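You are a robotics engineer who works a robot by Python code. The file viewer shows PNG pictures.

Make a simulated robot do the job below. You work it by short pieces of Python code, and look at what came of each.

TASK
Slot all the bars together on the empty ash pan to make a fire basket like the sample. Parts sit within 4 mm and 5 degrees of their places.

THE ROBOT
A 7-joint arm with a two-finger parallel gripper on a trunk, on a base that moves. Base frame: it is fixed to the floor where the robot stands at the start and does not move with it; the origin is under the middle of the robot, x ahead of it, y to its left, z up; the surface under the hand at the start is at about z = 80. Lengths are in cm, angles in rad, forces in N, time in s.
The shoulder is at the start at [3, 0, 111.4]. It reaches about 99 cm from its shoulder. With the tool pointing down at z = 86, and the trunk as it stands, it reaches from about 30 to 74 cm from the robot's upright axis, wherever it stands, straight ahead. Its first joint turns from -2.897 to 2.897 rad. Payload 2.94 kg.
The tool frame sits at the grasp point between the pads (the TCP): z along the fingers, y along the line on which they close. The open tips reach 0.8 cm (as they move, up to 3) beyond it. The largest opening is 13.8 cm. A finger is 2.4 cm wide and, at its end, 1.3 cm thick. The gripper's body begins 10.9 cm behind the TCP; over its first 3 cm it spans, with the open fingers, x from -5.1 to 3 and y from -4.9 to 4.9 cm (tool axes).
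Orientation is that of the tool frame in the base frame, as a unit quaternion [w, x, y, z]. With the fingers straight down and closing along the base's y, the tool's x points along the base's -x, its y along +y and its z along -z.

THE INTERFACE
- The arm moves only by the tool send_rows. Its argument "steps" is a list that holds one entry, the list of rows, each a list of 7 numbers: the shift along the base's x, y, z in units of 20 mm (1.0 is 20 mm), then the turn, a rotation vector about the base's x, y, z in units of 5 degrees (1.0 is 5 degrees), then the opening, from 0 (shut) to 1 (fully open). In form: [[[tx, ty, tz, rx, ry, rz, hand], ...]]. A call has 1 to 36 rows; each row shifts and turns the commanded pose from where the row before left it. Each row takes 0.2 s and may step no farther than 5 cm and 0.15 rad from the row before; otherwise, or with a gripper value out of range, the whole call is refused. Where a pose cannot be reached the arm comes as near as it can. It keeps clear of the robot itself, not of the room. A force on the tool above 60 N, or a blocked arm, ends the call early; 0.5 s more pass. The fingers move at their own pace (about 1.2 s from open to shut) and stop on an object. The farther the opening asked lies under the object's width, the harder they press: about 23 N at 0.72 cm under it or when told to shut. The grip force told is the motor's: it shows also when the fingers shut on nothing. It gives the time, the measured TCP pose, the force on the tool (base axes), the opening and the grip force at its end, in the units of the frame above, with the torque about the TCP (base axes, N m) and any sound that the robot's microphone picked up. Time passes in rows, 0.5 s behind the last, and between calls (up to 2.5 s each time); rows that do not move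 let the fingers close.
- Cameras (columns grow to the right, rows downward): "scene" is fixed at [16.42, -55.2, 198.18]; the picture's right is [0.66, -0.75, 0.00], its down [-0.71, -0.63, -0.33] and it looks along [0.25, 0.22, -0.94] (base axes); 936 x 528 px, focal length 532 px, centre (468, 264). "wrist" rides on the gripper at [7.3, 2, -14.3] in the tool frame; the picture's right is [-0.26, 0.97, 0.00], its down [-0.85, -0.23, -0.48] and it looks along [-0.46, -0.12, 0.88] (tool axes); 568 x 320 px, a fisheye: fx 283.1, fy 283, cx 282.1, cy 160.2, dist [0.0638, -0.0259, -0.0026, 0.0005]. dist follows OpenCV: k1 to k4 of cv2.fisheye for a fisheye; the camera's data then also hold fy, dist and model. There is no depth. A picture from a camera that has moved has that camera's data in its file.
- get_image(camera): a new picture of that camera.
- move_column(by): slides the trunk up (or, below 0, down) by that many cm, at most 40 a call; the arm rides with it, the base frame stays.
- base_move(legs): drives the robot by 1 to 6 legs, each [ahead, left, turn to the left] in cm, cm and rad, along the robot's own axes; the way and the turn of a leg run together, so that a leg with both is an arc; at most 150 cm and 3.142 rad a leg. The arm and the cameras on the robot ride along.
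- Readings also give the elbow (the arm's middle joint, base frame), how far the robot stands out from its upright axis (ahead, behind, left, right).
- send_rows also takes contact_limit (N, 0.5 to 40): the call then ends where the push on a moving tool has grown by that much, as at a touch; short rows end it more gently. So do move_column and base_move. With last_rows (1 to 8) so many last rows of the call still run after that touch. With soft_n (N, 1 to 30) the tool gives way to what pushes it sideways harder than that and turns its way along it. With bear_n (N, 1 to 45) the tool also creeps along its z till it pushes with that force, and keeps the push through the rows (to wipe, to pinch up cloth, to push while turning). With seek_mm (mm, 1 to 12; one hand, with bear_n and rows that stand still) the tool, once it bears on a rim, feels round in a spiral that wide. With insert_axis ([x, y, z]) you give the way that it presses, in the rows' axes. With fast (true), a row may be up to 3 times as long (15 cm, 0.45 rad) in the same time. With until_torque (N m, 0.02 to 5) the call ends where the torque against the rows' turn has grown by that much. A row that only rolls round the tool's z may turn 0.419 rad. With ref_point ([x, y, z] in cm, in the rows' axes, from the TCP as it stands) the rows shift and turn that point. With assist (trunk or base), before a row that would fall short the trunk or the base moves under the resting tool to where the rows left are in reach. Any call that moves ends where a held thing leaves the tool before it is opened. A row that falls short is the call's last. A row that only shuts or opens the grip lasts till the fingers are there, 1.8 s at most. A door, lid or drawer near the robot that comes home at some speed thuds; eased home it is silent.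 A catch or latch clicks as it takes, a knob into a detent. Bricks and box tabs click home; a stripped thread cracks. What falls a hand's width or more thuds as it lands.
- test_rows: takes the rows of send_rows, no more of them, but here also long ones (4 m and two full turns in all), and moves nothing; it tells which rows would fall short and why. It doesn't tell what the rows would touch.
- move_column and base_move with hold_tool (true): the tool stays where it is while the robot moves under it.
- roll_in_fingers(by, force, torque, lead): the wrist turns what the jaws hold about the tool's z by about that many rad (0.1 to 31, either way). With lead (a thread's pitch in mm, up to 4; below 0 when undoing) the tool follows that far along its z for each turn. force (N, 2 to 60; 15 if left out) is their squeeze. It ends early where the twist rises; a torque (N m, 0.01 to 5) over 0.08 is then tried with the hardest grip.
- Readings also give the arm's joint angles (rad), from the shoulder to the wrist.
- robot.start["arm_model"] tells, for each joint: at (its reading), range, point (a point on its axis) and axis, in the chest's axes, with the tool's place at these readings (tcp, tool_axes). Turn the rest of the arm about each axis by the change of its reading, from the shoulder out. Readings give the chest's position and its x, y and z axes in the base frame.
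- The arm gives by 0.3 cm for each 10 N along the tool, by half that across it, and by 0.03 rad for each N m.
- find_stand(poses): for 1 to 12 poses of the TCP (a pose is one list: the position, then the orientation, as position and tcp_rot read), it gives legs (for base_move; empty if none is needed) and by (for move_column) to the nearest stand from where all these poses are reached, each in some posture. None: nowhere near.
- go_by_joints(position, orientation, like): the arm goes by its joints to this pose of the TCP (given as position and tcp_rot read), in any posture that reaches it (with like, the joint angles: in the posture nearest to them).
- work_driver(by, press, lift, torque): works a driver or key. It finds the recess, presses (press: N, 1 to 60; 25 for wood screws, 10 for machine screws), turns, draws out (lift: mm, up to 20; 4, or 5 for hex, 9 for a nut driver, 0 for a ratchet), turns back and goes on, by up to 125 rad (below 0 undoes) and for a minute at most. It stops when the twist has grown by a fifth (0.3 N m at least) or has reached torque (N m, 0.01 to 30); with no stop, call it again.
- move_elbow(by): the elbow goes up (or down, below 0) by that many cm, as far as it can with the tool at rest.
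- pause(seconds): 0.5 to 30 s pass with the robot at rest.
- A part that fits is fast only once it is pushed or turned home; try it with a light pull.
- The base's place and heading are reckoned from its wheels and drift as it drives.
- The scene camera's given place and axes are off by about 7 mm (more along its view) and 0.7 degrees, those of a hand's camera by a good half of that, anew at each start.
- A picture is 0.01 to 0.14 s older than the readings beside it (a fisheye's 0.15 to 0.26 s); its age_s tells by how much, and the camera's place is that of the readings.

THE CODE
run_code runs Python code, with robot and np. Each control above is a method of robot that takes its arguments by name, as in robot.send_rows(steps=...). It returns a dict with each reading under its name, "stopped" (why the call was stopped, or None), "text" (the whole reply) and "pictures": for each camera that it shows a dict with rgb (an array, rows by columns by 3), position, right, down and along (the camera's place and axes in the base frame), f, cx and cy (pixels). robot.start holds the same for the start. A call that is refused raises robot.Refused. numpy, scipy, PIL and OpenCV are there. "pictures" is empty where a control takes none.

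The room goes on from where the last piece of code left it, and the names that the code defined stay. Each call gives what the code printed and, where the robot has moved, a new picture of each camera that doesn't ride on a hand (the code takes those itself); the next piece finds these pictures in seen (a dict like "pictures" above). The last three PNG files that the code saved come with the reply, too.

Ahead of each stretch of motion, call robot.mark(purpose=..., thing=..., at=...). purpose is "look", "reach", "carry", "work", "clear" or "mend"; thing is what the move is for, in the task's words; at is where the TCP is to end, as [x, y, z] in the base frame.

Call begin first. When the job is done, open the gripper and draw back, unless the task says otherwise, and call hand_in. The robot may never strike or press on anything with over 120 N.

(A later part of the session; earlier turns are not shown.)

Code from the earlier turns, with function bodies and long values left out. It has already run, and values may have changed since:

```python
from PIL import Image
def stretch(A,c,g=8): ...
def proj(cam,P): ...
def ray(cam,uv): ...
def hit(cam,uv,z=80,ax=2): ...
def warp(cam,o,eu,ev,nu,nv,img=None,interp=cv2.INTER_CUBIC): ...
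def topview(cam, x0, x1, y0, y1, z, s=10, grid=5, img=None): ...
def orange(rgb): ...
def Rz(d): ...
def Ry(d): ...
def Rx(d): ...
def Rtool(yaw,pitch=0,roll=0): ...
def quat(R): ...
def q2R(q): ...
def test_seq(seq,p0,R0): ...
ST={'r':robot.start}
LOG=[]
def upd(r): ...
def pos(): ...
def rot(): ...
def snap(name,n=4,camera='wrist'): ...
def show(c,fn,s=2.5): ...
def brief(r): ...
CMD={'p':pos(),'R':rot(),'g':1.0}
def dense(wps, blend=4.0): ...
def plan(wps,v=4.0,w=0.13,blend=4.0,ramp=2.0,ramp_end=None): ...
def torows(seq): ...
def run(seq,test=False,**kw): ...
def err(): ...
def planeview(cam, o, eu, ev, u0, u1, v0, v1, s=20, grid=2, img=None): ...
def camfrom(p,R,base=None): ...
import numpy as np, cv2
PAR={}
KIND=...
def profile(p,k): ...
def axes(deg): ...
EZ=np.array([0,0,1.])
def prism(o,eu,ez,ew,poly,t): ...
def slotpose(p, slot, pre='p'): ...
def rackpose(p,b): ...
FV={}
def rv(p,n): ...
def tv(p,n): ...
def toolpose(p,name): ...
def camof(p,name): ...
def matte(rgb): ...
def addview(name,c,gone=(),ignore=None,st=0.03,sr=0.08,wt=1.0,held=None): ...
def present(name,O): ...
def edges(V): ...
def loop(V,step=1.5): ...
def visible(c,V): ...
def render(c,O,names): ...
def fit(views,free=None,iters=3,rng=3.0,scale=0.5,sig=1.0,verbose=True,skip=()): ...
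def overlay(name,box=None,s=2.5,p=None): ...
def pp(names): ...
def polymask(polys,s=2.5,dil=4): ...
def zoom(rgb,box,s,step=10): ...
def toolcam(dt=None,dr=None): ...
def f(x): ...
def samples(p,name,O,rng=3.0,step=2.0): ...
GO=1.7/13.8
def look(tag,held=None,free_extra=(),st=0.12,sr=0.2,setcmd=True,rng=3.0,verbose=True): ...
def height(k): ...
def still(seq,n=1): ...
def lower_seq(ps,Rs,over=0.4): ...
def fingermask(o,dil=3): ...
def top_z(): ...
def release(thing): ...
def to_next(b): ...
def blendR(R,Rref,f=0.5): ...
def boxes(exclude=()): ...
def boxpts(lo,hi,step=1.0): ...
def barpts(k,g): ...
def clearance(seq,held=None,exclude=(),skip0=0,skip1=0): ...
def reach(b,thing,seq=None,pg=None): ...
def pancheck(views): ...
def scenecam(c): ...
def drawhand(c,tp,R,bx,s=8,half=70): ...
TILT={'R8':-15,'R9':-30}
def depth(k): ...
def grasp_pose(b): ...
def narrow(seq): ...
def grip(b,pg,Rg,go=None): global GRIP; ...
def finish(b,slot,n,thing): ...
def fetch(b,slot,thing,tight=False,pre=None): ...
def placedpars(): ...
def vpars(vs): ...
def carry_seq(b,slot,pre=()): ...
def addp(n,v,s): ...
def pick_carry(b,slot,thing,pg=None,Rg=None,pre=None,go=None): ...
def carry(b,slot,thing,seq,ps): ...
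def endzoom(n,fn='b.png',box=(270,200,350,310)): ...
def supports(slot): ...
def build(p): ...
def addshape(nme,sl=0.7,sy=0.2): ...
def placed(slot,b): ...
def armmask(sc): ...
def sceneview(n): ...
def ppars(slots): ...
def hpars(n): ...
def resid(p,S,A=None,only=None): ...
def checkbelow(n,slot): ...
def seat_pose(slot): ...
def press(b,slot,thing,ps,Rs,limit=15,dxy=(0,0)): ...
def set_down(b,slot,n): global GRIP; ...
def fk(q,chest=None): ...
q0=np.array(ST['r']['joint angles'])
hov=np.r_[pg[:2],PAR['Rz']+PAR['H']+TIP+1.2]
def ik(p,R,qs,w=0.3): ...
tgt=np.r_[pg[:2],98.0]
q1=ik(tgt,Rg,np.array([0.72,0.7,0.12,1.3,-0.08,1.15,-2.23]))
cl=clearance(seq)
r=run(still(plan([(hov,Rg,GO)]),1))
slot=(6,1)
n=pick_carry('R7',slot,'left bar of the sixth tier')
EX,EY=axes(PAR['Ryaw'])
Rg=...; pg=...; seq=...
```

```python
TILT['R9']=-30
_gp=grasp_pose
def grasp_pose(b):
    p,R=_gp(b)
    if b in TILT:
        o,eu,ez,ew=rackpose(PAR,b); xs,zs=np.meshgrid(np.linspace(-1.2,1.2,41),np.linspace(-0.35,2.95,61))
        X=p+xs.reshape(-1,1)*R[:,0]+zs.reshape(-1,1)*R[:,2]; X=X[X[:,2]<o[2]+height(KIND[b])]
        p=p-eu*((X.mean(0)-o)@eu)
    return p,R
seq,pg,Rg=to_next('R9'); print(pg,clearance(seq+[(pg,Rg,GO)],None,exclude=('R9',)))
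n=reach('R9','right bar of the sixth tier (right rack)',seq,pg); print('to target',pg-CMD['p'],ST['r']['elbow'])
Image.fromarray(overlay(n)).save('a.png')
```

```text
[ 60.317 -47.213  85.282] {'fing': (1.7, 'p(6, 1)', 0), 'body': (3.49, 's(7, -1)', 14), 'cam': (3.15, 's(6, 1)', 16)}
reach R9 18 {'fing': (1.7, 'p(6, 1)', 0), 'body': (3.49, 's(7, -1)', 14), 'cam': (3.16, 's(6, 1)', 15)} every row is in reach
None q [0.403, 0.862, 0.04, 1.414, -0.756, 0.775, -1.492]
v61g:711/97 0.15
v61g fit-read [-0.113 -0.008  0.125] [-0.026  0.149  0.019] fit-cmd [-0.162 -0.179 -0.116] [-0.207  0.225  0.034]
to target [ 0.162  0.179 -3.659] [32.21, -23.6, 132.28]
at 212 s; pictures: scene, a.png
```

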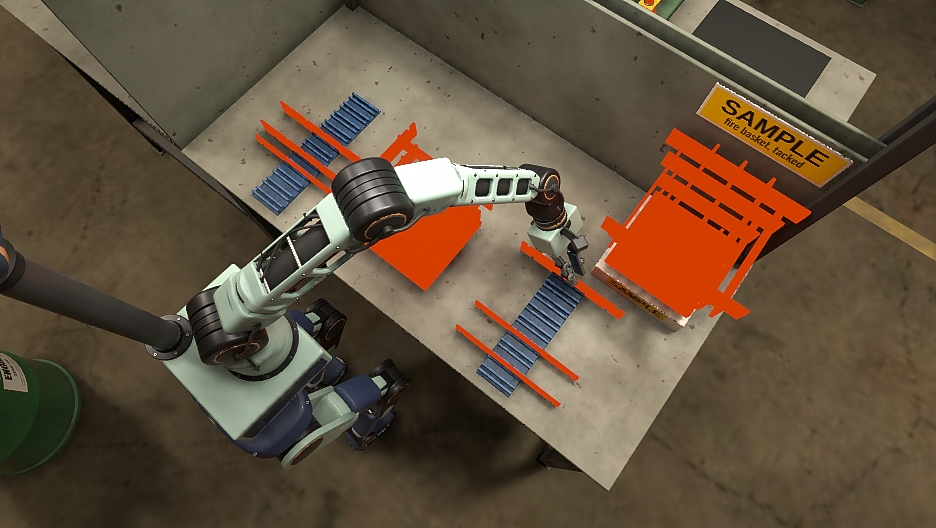

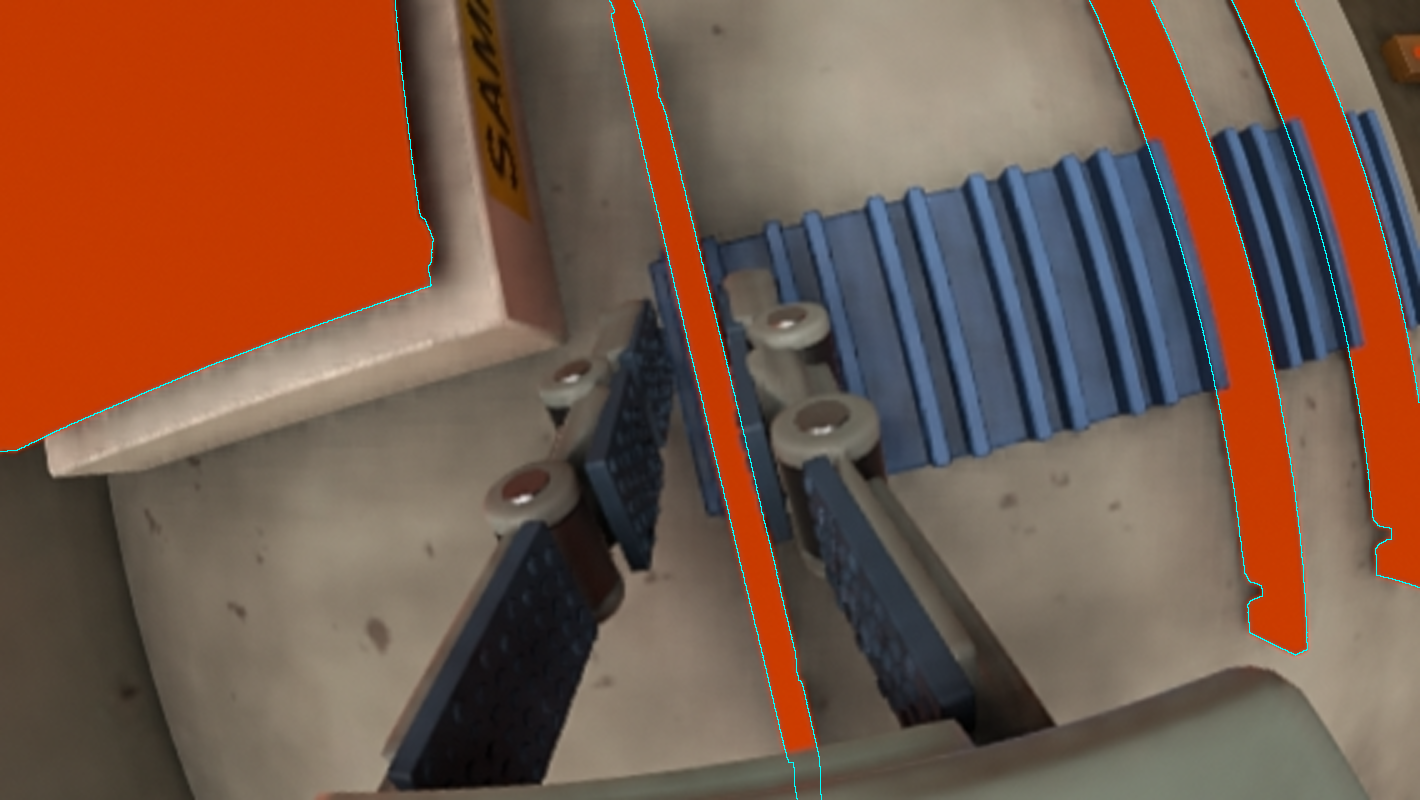

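```python
slot=(6,-1)
def pre9(p0,R0):
    zc=p0[2]+(top_z()+2.6-PAR['Rz'])
    return [(p0+EZ*5,R0,0,2.5),(np.r_[(p0-EX*6+EY*2)[:2],zc+0.5],R0,0,4.0)]
n=pick_carry('R9',slot,'right bar of the sixth tier',pre=pre9); sv=checkbelow(n,slot)
Image.fromarray(overlay(n)).save('a.png'); Image.fromarray(overlay(sv,(320,100,540,300),5)).save('c.png')
```

```text
grip None open 0.59 F [-0.68, 0.01, -0.25] 22.5
GRIP {'u': -1.56, 'z': 4.46, 'tilt': -29.98} w 0.03 tcp-target [-0.012  0.175  0.011]
carry R9 26 {'cam': (3.55, 's(6, 1)', 4), 'body': (3.29, 's(7, -1)', 5), 'prox': (3.51, 's(7, -1)', 6)} every row is in reach
carry None open 0.59 F [-0.16, 0.09, -5.79] T [0.01, -0.05, 0.05] q [0.192, 0.634, -0.026, 1.356, -0.12, 1.651, -0.257]
v63h:1354/62 0.29
v63h fit-read [-0.017 -0.052 -0.111] [-0.014 -0.022  0.089] fit-cmd [ 0.151 -0.005  0.005] [-0.008 -0.329 -0.377]
h63u=-1.56(0.06) h63w=0.01(0.02) h63z=4.50(0.13) h63tilt=-30.52(0.35)
v63h:1348/69 0.15 Sv63h:1275/63 0.20
p_5_-1u=0.09(0.04) p_5_-1w=-0.04(0.08) p_5_-1z=0.03(0.15) p_5_-1tilt=0.07(0.40) p_5_-1lean=-0.14(0.42) p_5_-1yaw=0.01(0.17)
p_5_1u=0.02(0.04) p_5_1w=-0.01(0.06) p_5_1z=-0.05(0.16) p_5_1tilt=-0.08(0.43) p_5_1lean=0.13(0.28) p_5_1yaw=0.01(0.15)
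h63u=-1.56(0.06) h63w=0.02(0.02) h63z=4.44(0.14) h63tilt=-30.01(0.53) h63lean=-0.04(0.21) h63yaw=-0.12(0.08)
fit-read [-0.033 -0.053 -0.101] fit-cmd [ 0.135 -0.006  0.015]
at 219 s; pictures: scene, a.png, c.png
```

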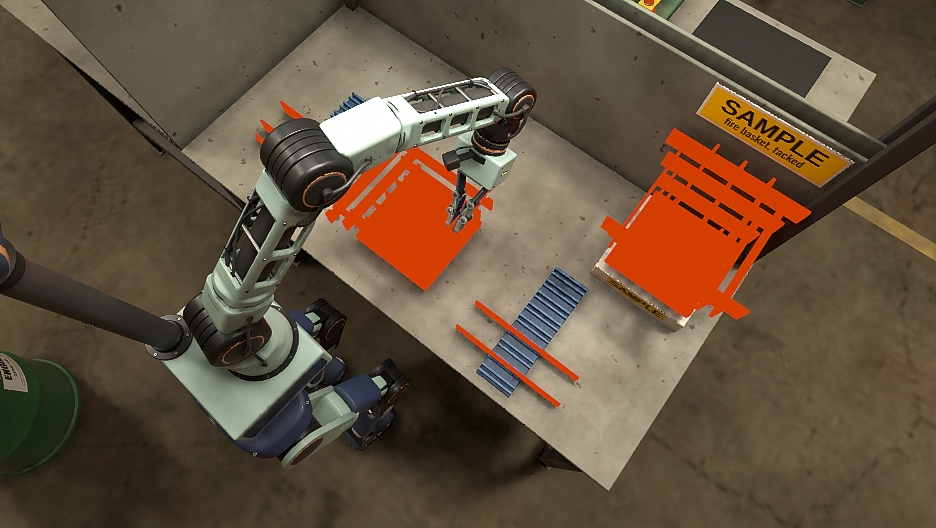

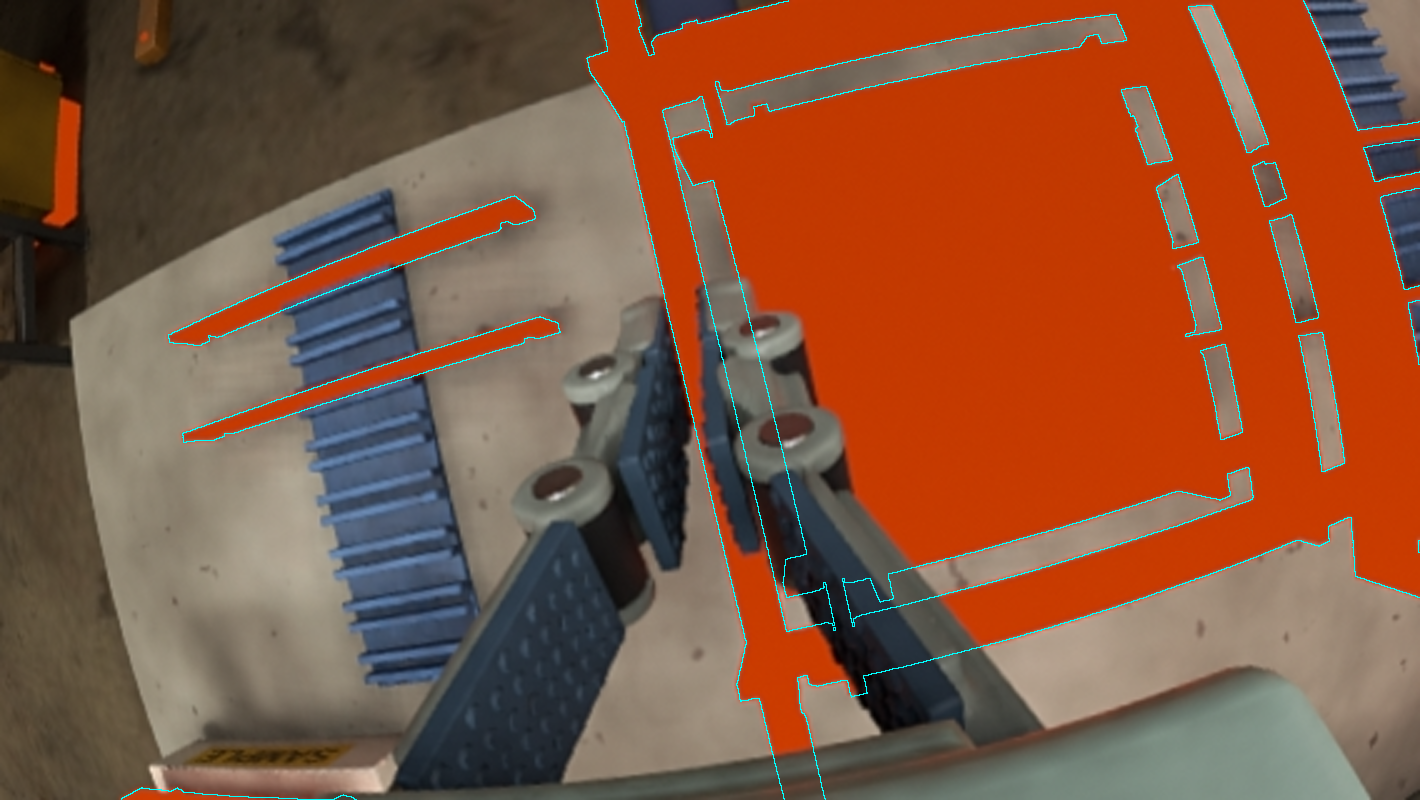

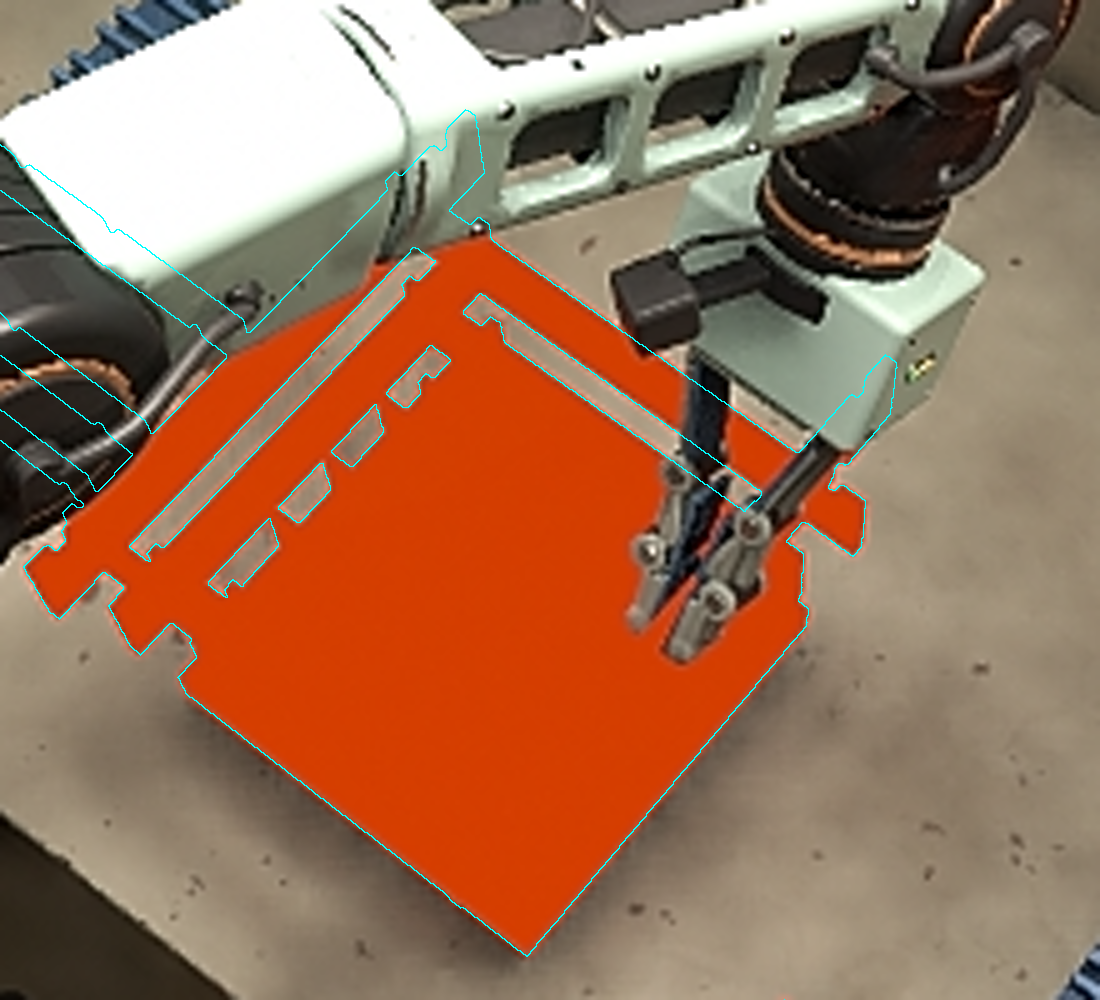

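```python
finish('R9',slot,n,'right bar of the sixth tier')
slot=(7,1); n=fetch('L7',slot,'far bar of the top tier'); sv=checkbelow(n,slot)
Image.fromarray(overlay(n)).save('a.png'); Image.fromarray(overlay(sv,(300,80,540,300),4)).save('c.png')
```

```text
down: stopped in row 14: the force o read-seat [ 0.224  0.122 -0.023] fit-seat [ 0.069  0.037 -0.035] F [-1.7, 0.9, -3.1] T [0.0, -0.01, -0.01] open 0.59
h64u=-1.57(0.06) h64w=0.00(0.02) h64z=4.59(0.17) h64tilt=-30.56(0.40)
released 1.69 [0.9, 0.8, 0.4]
reach L7 18 {'fing': (1.5, 'p(6, -1)', 0)} every row is in reach
None q [-0.375, 0.759, 0.407, 1.559, -0.36, 0.897, -0.733]
v65g:500/91 0.16
v65g fit-read [-0.056  0.062  0.012] [-0.054  0.037  0.093] fit-cmd [ 0.208  0.008 -0.049] [-0.13  -0.115  0.196]
grip None open 0.58 F [0.3, -0.15, -0.07] 22.7
GRIP {'u': -0.04, 'z': 4.99, 'tilt': -0.25} w 0.01 tcp-target [ 0.008 -0.023 -0.023]
carry L7 22 {'bar': (3.31, 'p(6, 1)', 17)} every row is in reach
carry None open 0.58 F [-0.16, -0.23, -5.92] T [-0.01, 0.0, 0.03] q [0.258, 0.48, 0.349, 1.464, -0.173, 1.232, -1.524]
v67h:985/29 0.25
v67h fit-read [-0.058 -0.076 -0.051] [-0.033 -0.029 -0.069] fit-cmd [-0.142  0.057 -0.143] [-0.011  0.302 -0.14 ]
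h67u=-0.08(0.03) h67w=0.01(0.02) h67z=5.01(0.11) h67tilt=-0.72(0.31)
v67h:987/26 0.18 Sv67h:1566/83 0.20
p_6_-1u=0.03(0.08) p_6_-1w=0.01(0.07) p_6_-1z=0.08(0.24) p_6_-1tilt=-0.03(0.82) p_6_-1lean=0.15(0.66) p_6_-1yaw=0.02(0.18)
p_6_1u=0.06(0.03) p_6_1w=-0.02(0.04) p_6_1z=0.04(0.06) p_6_1tilt=-0.17(0.24) p_6_1lean=-0.36(0.32) p_6_1yaw=-0.06(0.18)
h67u=-0.05(0.03) h67w=0.03(0.01) h67z=4.85(0.11) h67tilt=-0.49(0.37) h67lean=-0.19(0.18) h67yaw=-0.05(0.06)
fit-read [-0.031 -0.088 -0.041] fit-cmd [-0.114  0.044 -0.133]
at 234 s; pictures: scene, a.png, c.png
```

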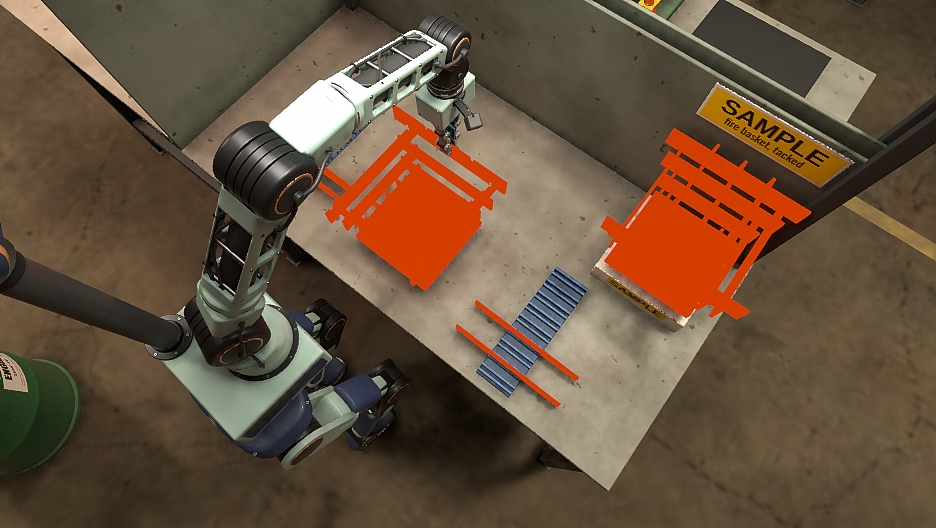

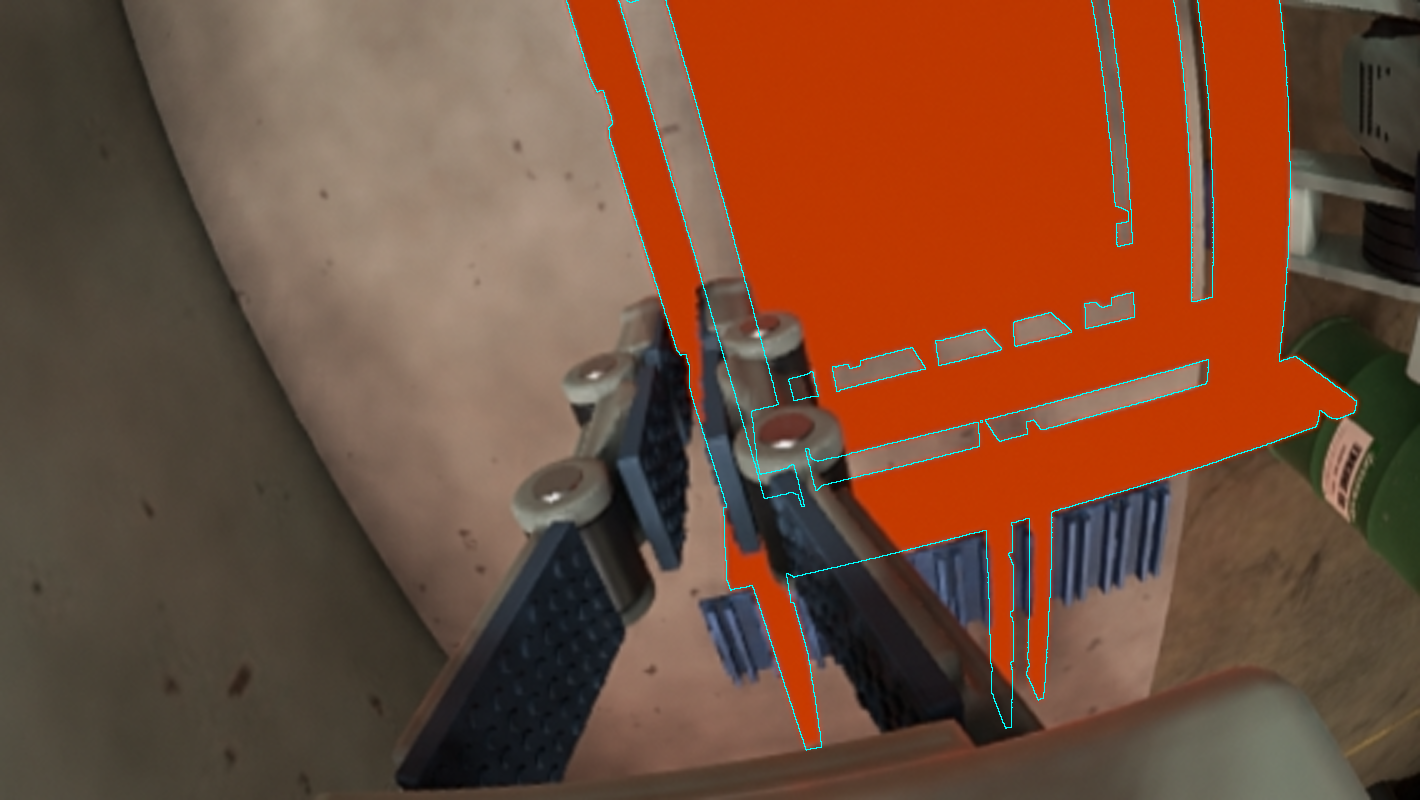

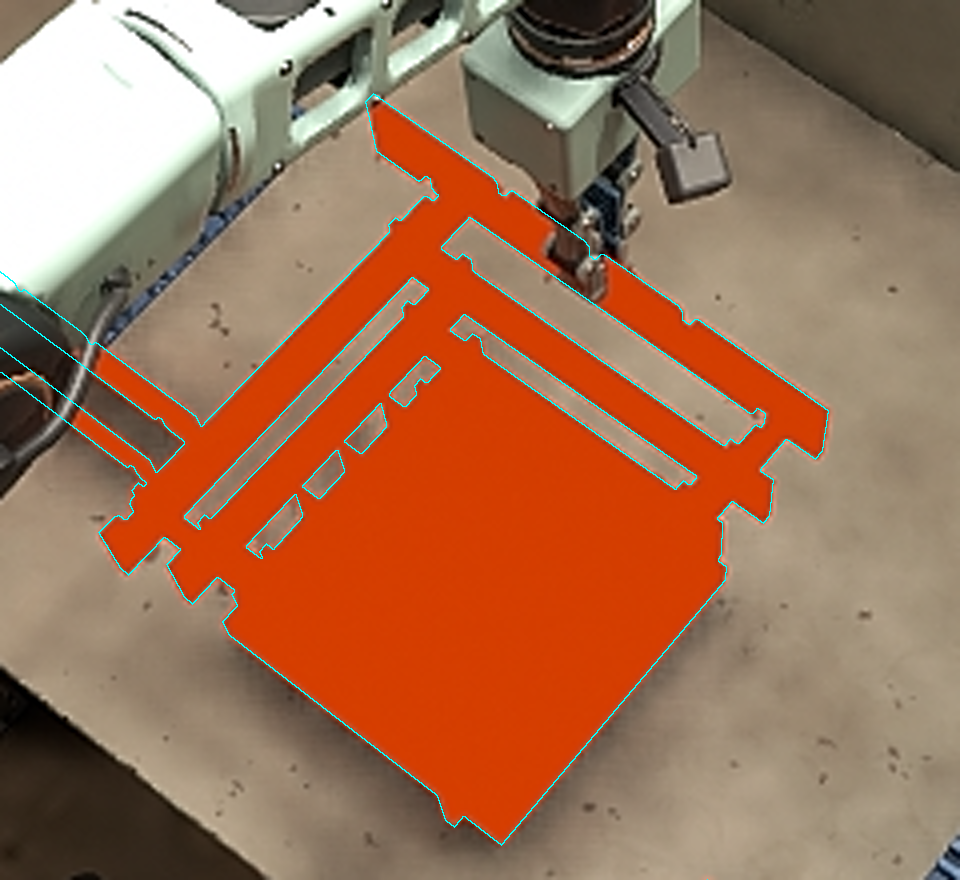

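```python
finish('L7',slot,n,'far bar of the top tier')
slot=(7,-1); n=fetch('L5',slot,'near bar of the top tier'); sv=checkbelow(n,slot)
Image.fromarray(overlay(n)).save('a.png'); Image.fromarray(overlay(sv,(300,80,540,300),4)).save('c.png')
```

```text
down: stopped in row 15: the force o read-seat [ 0.154 -0.036  0.148] fit-seat [ 0.031 -0.063  0.141] F [-0.9, -0.8, -1.7] T [0.1, 0.0, -0.04] open 0.58
h68u=-0.08(0.03) h68w=0.03(0.02) h68z=4.86(0.11) h68tilt=-0.78(0.32)
released 1.68 [-0.1, 0.0, -0.7]
reach L5 15 {'fing': (1.72, 'p(7, 1)', 0)} every row is in reach
None q [-0.415, 0.63, 0.415, 1.801, -0.346, 0.777, -0.634]
v69g:252/2 0.15
v69g fit-read [-0.014 -0.021 -0.039] [-0.029  0.016  0.018] fit-cmd [ 0.063  0.001 -0.05 ] [ 0.281 -0.318  0.237]
grip None open 0.6 F [-0.17, -0.05, -0.14] 23.0
GRIP {'u': -0.07, 'z': 4.89, 'tilt': -0.04} w 0.04 tcp-target [ 0.041 -0.065 -0.123]
carry L5 23 {'fing': (3.49, 'L4', 4), 'bar': (3.19, 'L4', 4)} every row is in reach
carry None open 0.6 F [0.04, -0.02, -6.4] T [-0.05, 0.02, 0.04] q [-0.539, -0.22, -0.552, 2.264, -0.127, 1.073, -1.573]
v71h:1141/28 0.22
v71h fit-read [-0.1   -0.02   0.015] [0.023 0.094 0.099] fit-cmd [-0.115 -0.025  0.087] [ 0.185  0.203 -0.184]
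h71u=-0.07(0.06) h71w=0.02(0.02) h71z=4.94(0.15) h71tilt=-0.36(0.41)
v71h:1139/31 0.13 Sv71h:1606/79 0.22
p_6_-1u=0.04(0.07) p_6_-1w=0.04(0.03) p_6_-1z=-0.05(0.14) p_6_-1tilt=-0.01(0.61) p_6_-1lean=-0.37(0.26) p_6_-1yaw=-0.04(0.12)
p_6_1u=0.01(0.09) p_6_1w=-0.03(0.07) p_6_1z=0.04(0.09) p_6_1tilt=-0.16(0.30) p_6_1lean=-0.08(0.46) p_6_1yaw=-0.03(0.19)
h71u=-0.07(0.06) h71w=0.03(0.02) h71z=4.90(0.17) h71tilt=-0.18(0.56) h71lean=-0.12(0.36) h71yaw=-0.07(0.08)
fit-read [-0.079  0.003 -0.001] fit-cmd [-0.095 -0.002  0.071]
at 250 s; pictures: scene, a.png, c.png
```

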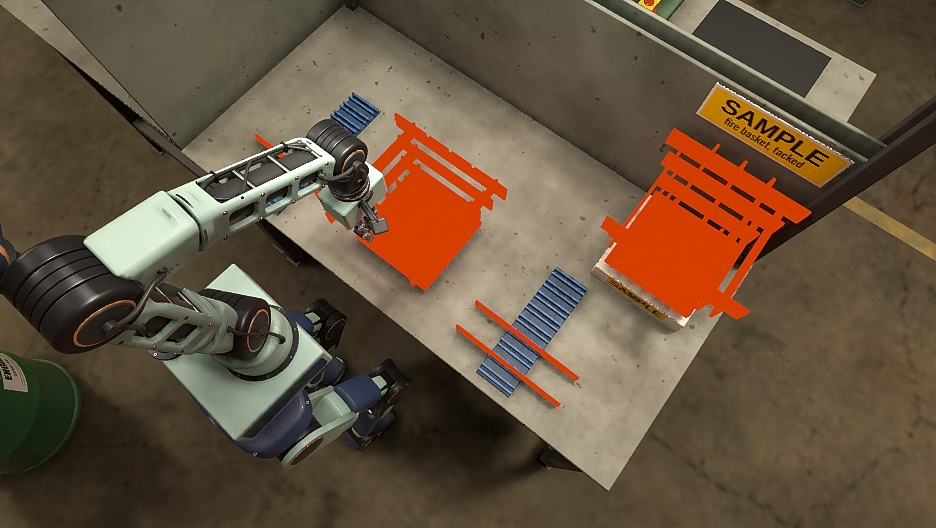

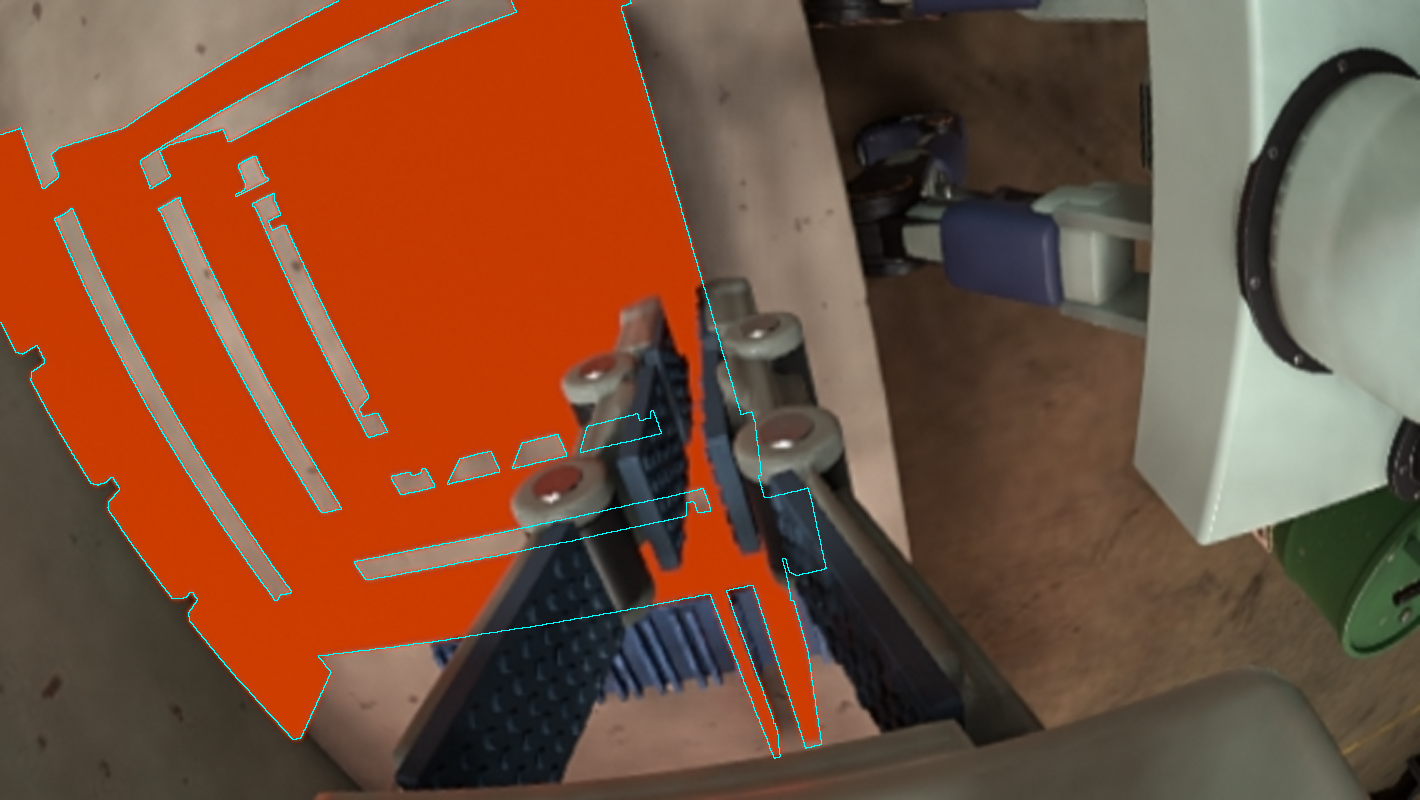

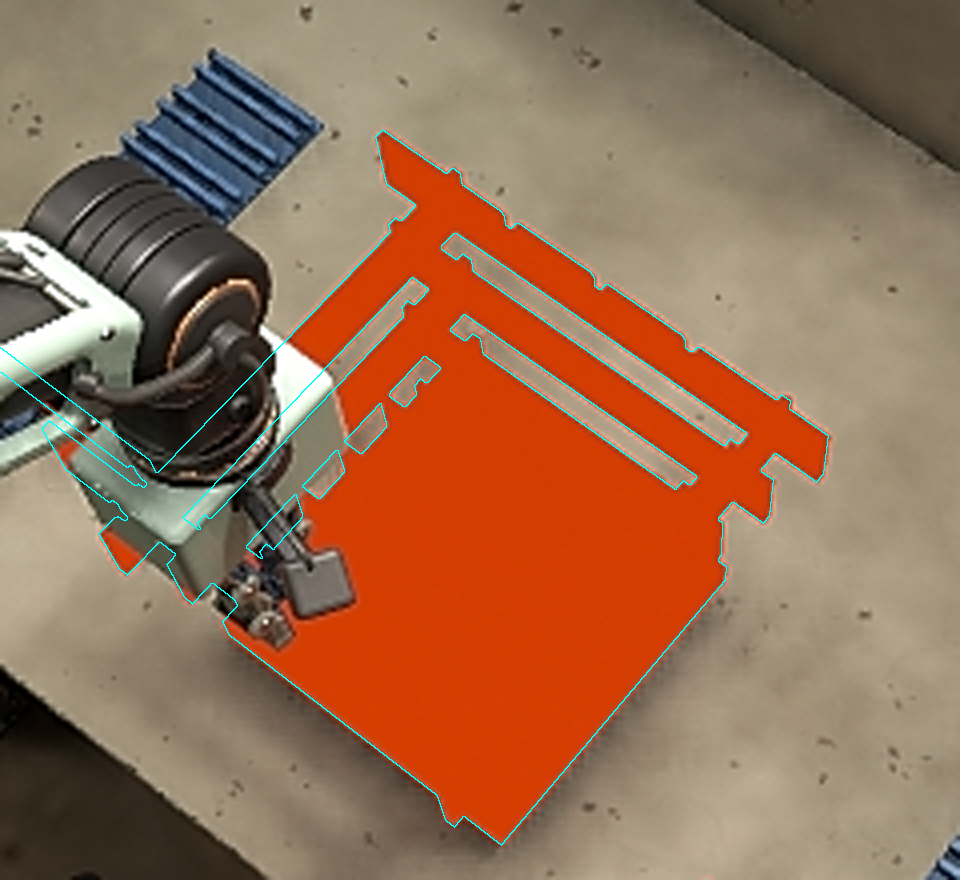

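```python
pp(ppars([(7,1)]))
finish('L5',slot,n,'near bar of the top tier')
slot=('g',1); n=fetch('L4',slot,'left grill bar'); sv=checkbelow(n,slot)
Image.fromarray(overlay(n)).save('a.png'); Image.fromarray(overlay(sv,(300,80,540,300),4)).save('c.png')
```

```text
p_7_1u=-0.03(0.02) p_7_1w=0.05(0.03) p_7_1z=0.00(0.03) p_7_1tilt=-0.00(0.15) p_7_1lean=0.65(0.33) p_7_1yaw=0.17(0.13)
down: stopped in row 13: the force o read-seat [0.143 0.198 0.047] fit-seat [0.099 0.041 0.132] F [-1.0, 0.2, -3.2] T [0.06, 0.01, 0.04] open 0.6
h72u=-0.08(0.06) h72w=0.03(0.02) h72z=4.94(0.16) h72tilt=-0.20(0.42)
released 1.71 [0.6, -0.4, -0.2]
reach L4 15 {'fing': (1.72, 'p(7, -1)', 0)} every row is in reach
None q [-0.888, 0.543, -0.133, 1.895, 0.105, 0.71, -0.946]
v73g:135/0 0.12
v73g fit-read [ 0.002 -0.021 -0.019] [-0.025  0.005  0.056] fit-cmd [0.091 0.084 0.037] [-0.072 -0.014  0.147]
grip None open 0.59 F [-0.13, 0.06, 0.06] 22.5
GRIP {'u': 0.05, 'z': 4.33, 'tilt': -0.09} w 0.03 tcp-target [ 0.032  0.062 -0.095]
carry L4 26 {'bar': (3.26, 'p(7, 1)', 21)} every row is in reach
carry stopped in row 10: the held thing left the tool; the commanded pose is now the measured one open 0.02 F None T [0.01, -0.04, 0.01] q [-0.902, 0.298, -0.145, 1.74, 0.047, 1.103, -0.892]
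v75h:1/169 3.11
v75h fit-read [0. 0. 0.] [-0.  0. -0.] fit-cmd [-0.061 -0.076 -0.043] [-0.013  0.02   0.001]
h75u=0.05(0.06) h75w=0.00(0.05) h75z=4.34(0.25) h75tilt=-0.09(0.60)
v75h:2/170 3.28 Sv75h:1801/149 0.20
p_7_-1u=-0.01(0.09) p_7_-1w=0.08(0.06) p_7_-1z=0.10(0.23) p_7_-1tilt=0.19(0.89) p_7_-1lean=0.09(0.67) p_7_-1yaw=-0.04(0.18)
p_7_1u=-0.06(0.07) p_7_1w=0.06(0.07) p_7_1z=0.02(0.15) p_7_1tilt=-0.26(0.46) p_7_1lean=0.69(0.46) p_7_1yaw=0.05(0.17)
h75u=0.05(0.06) h75w=0.01(0.05) h75z=4.35(0.25) h75tilt=-0.10(0.60) h75lean=-0.10(0.99) h75yaw=-0.01(0.30)
fit-read [0. 0. 0.] fit-cmd [-0.061 -0.076 -0.043]
at 262 s; pictures: scene, a.png, c.png
```

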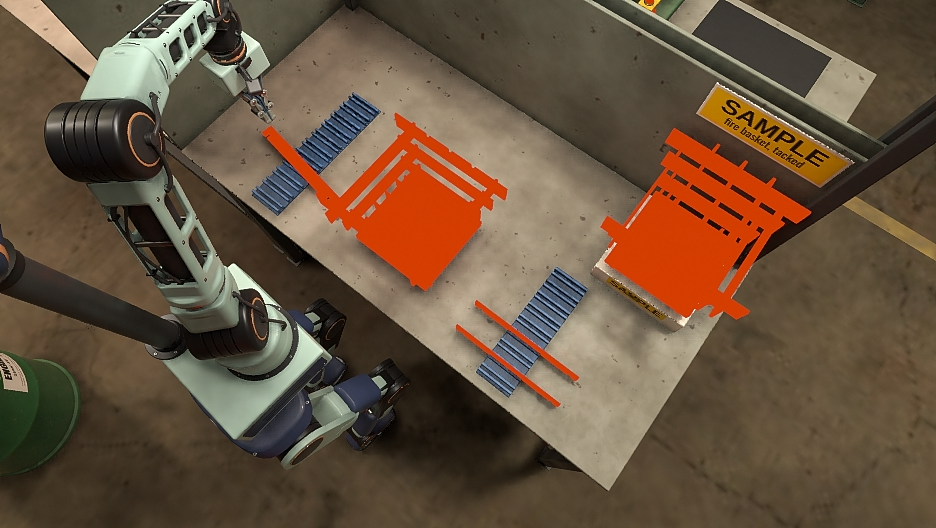

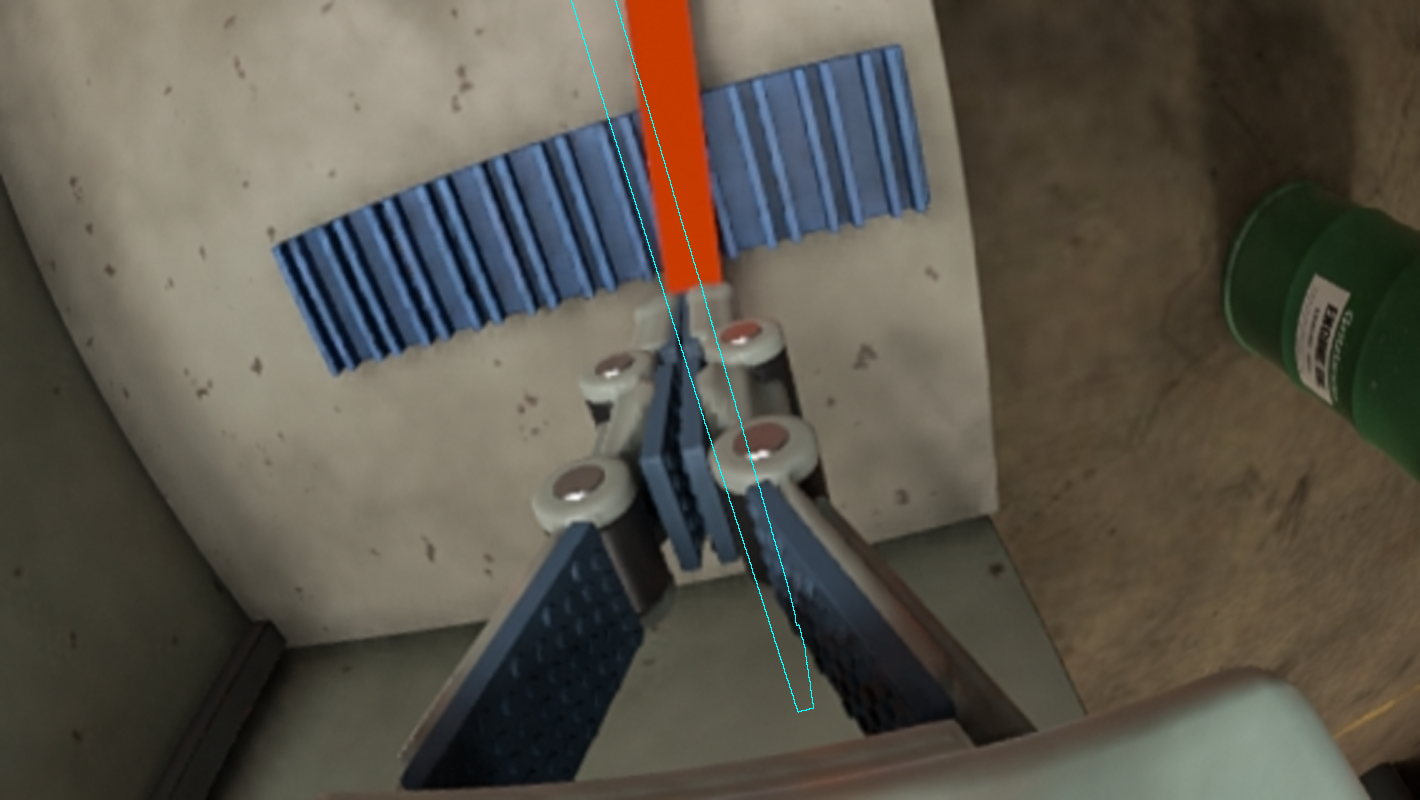

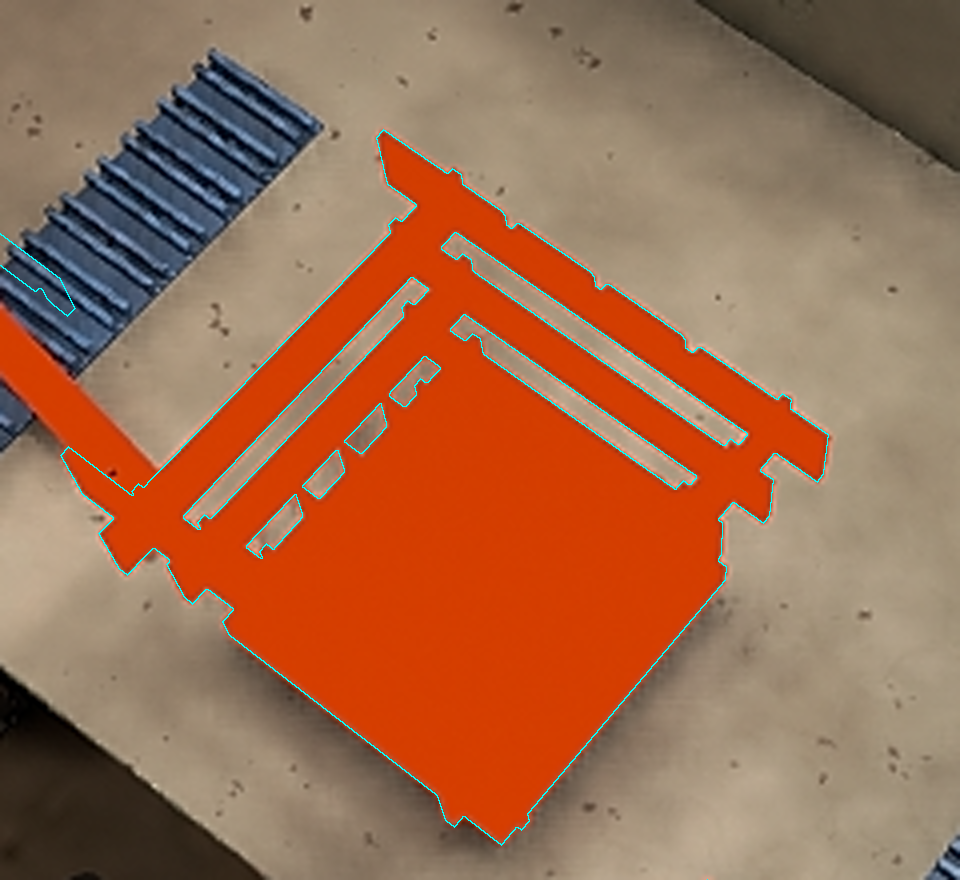

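```python
print(LOG[-1]['text']); print(LOG[-2]['text'])
ks=[k for k in FV][-4:]; print(ks)
SM=snap('smis',8,'scene'); scm=scenecam(SM); WM=camof(PAR,'v75h')
Image.fromarray(topview(scm,24,52,-4,40,82.0,30,grid=2)).save('a.png')
Image.fromarray(overlay('v74c')).save('b.png')
Image.fromarray(topview(WM,24,52,-4,40,82.0,30,grid=2)).save('c.png')
```

```text
time_s: 261.7
position: [38.16, 20.83, 105.22]
tcp_rot: [-0.002, 0.73, -0.683, 0.001]
contact_force: [-0.4, -0.5, -0.4]
torque: [0.01, -0.04, 0.01]
opening: 0.02
finger_force: 18.3
joint angles: [-0.902, 0.298, -0.145, 1.74, 0.047, 1.103, -0.892]
elbow: [13.82, -1.84, 144.84]
joints allow a turn about the tool's z of: [4.712, -2.269]
trunk travel left (down, up): [-33.6, 11.8]
robot x, y, heading: [2.1, -12.26, -0.0]
stands out: [41.1, 28.3, 38.1, 28.3]
chest position: [1.99, -12.21, 111.32]
chest axes: [[1.0, 0.002, 0.0], [-0.002, 1.0, -0.0001], [0.0, 0.0001, 1.0]]
stopped in row 10: the held thing left the tool; the commanded pose is now the measured one
time_s: 259.3
position: [37.97, 20.65, 85.01]
tcp_rot: [0.0, 0.73, -0.683, 0.0]
contact_force: [-0.1, 1.5, -0.1]
mean force: [-0.13, 0.06, 0.06]
torque: [-0.01, 0.01, 0.01]
opening: 0.59
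finger_force: 22.5
joint angles: [-0.874, 0.623, -0.115, 1.908, 0.115, 0.62, -0.948]
elbow: [20.63, 5.61, 138.86]
joints allow a turn about the tool's z of: [4.712, -2.967]
trunk travel left (down, up): [-33.6, 11.8]
robot x, y, heading: [2.1, -12.28, -0.0]
stands out: [41.5, 28.3, 38.2, 28.3]
chest position: [1.99, -12.23, 111.33]
chest axes: [[1.0, 0.0021, 0.0], [-0.0021, 1.0, -0.0001], [0.0, 0.0001, 1.0]]
['v73g', 'v74c', 'v75h', 'Sv75h']
at 262 s; pictures: a.png, b.png, c.png
```

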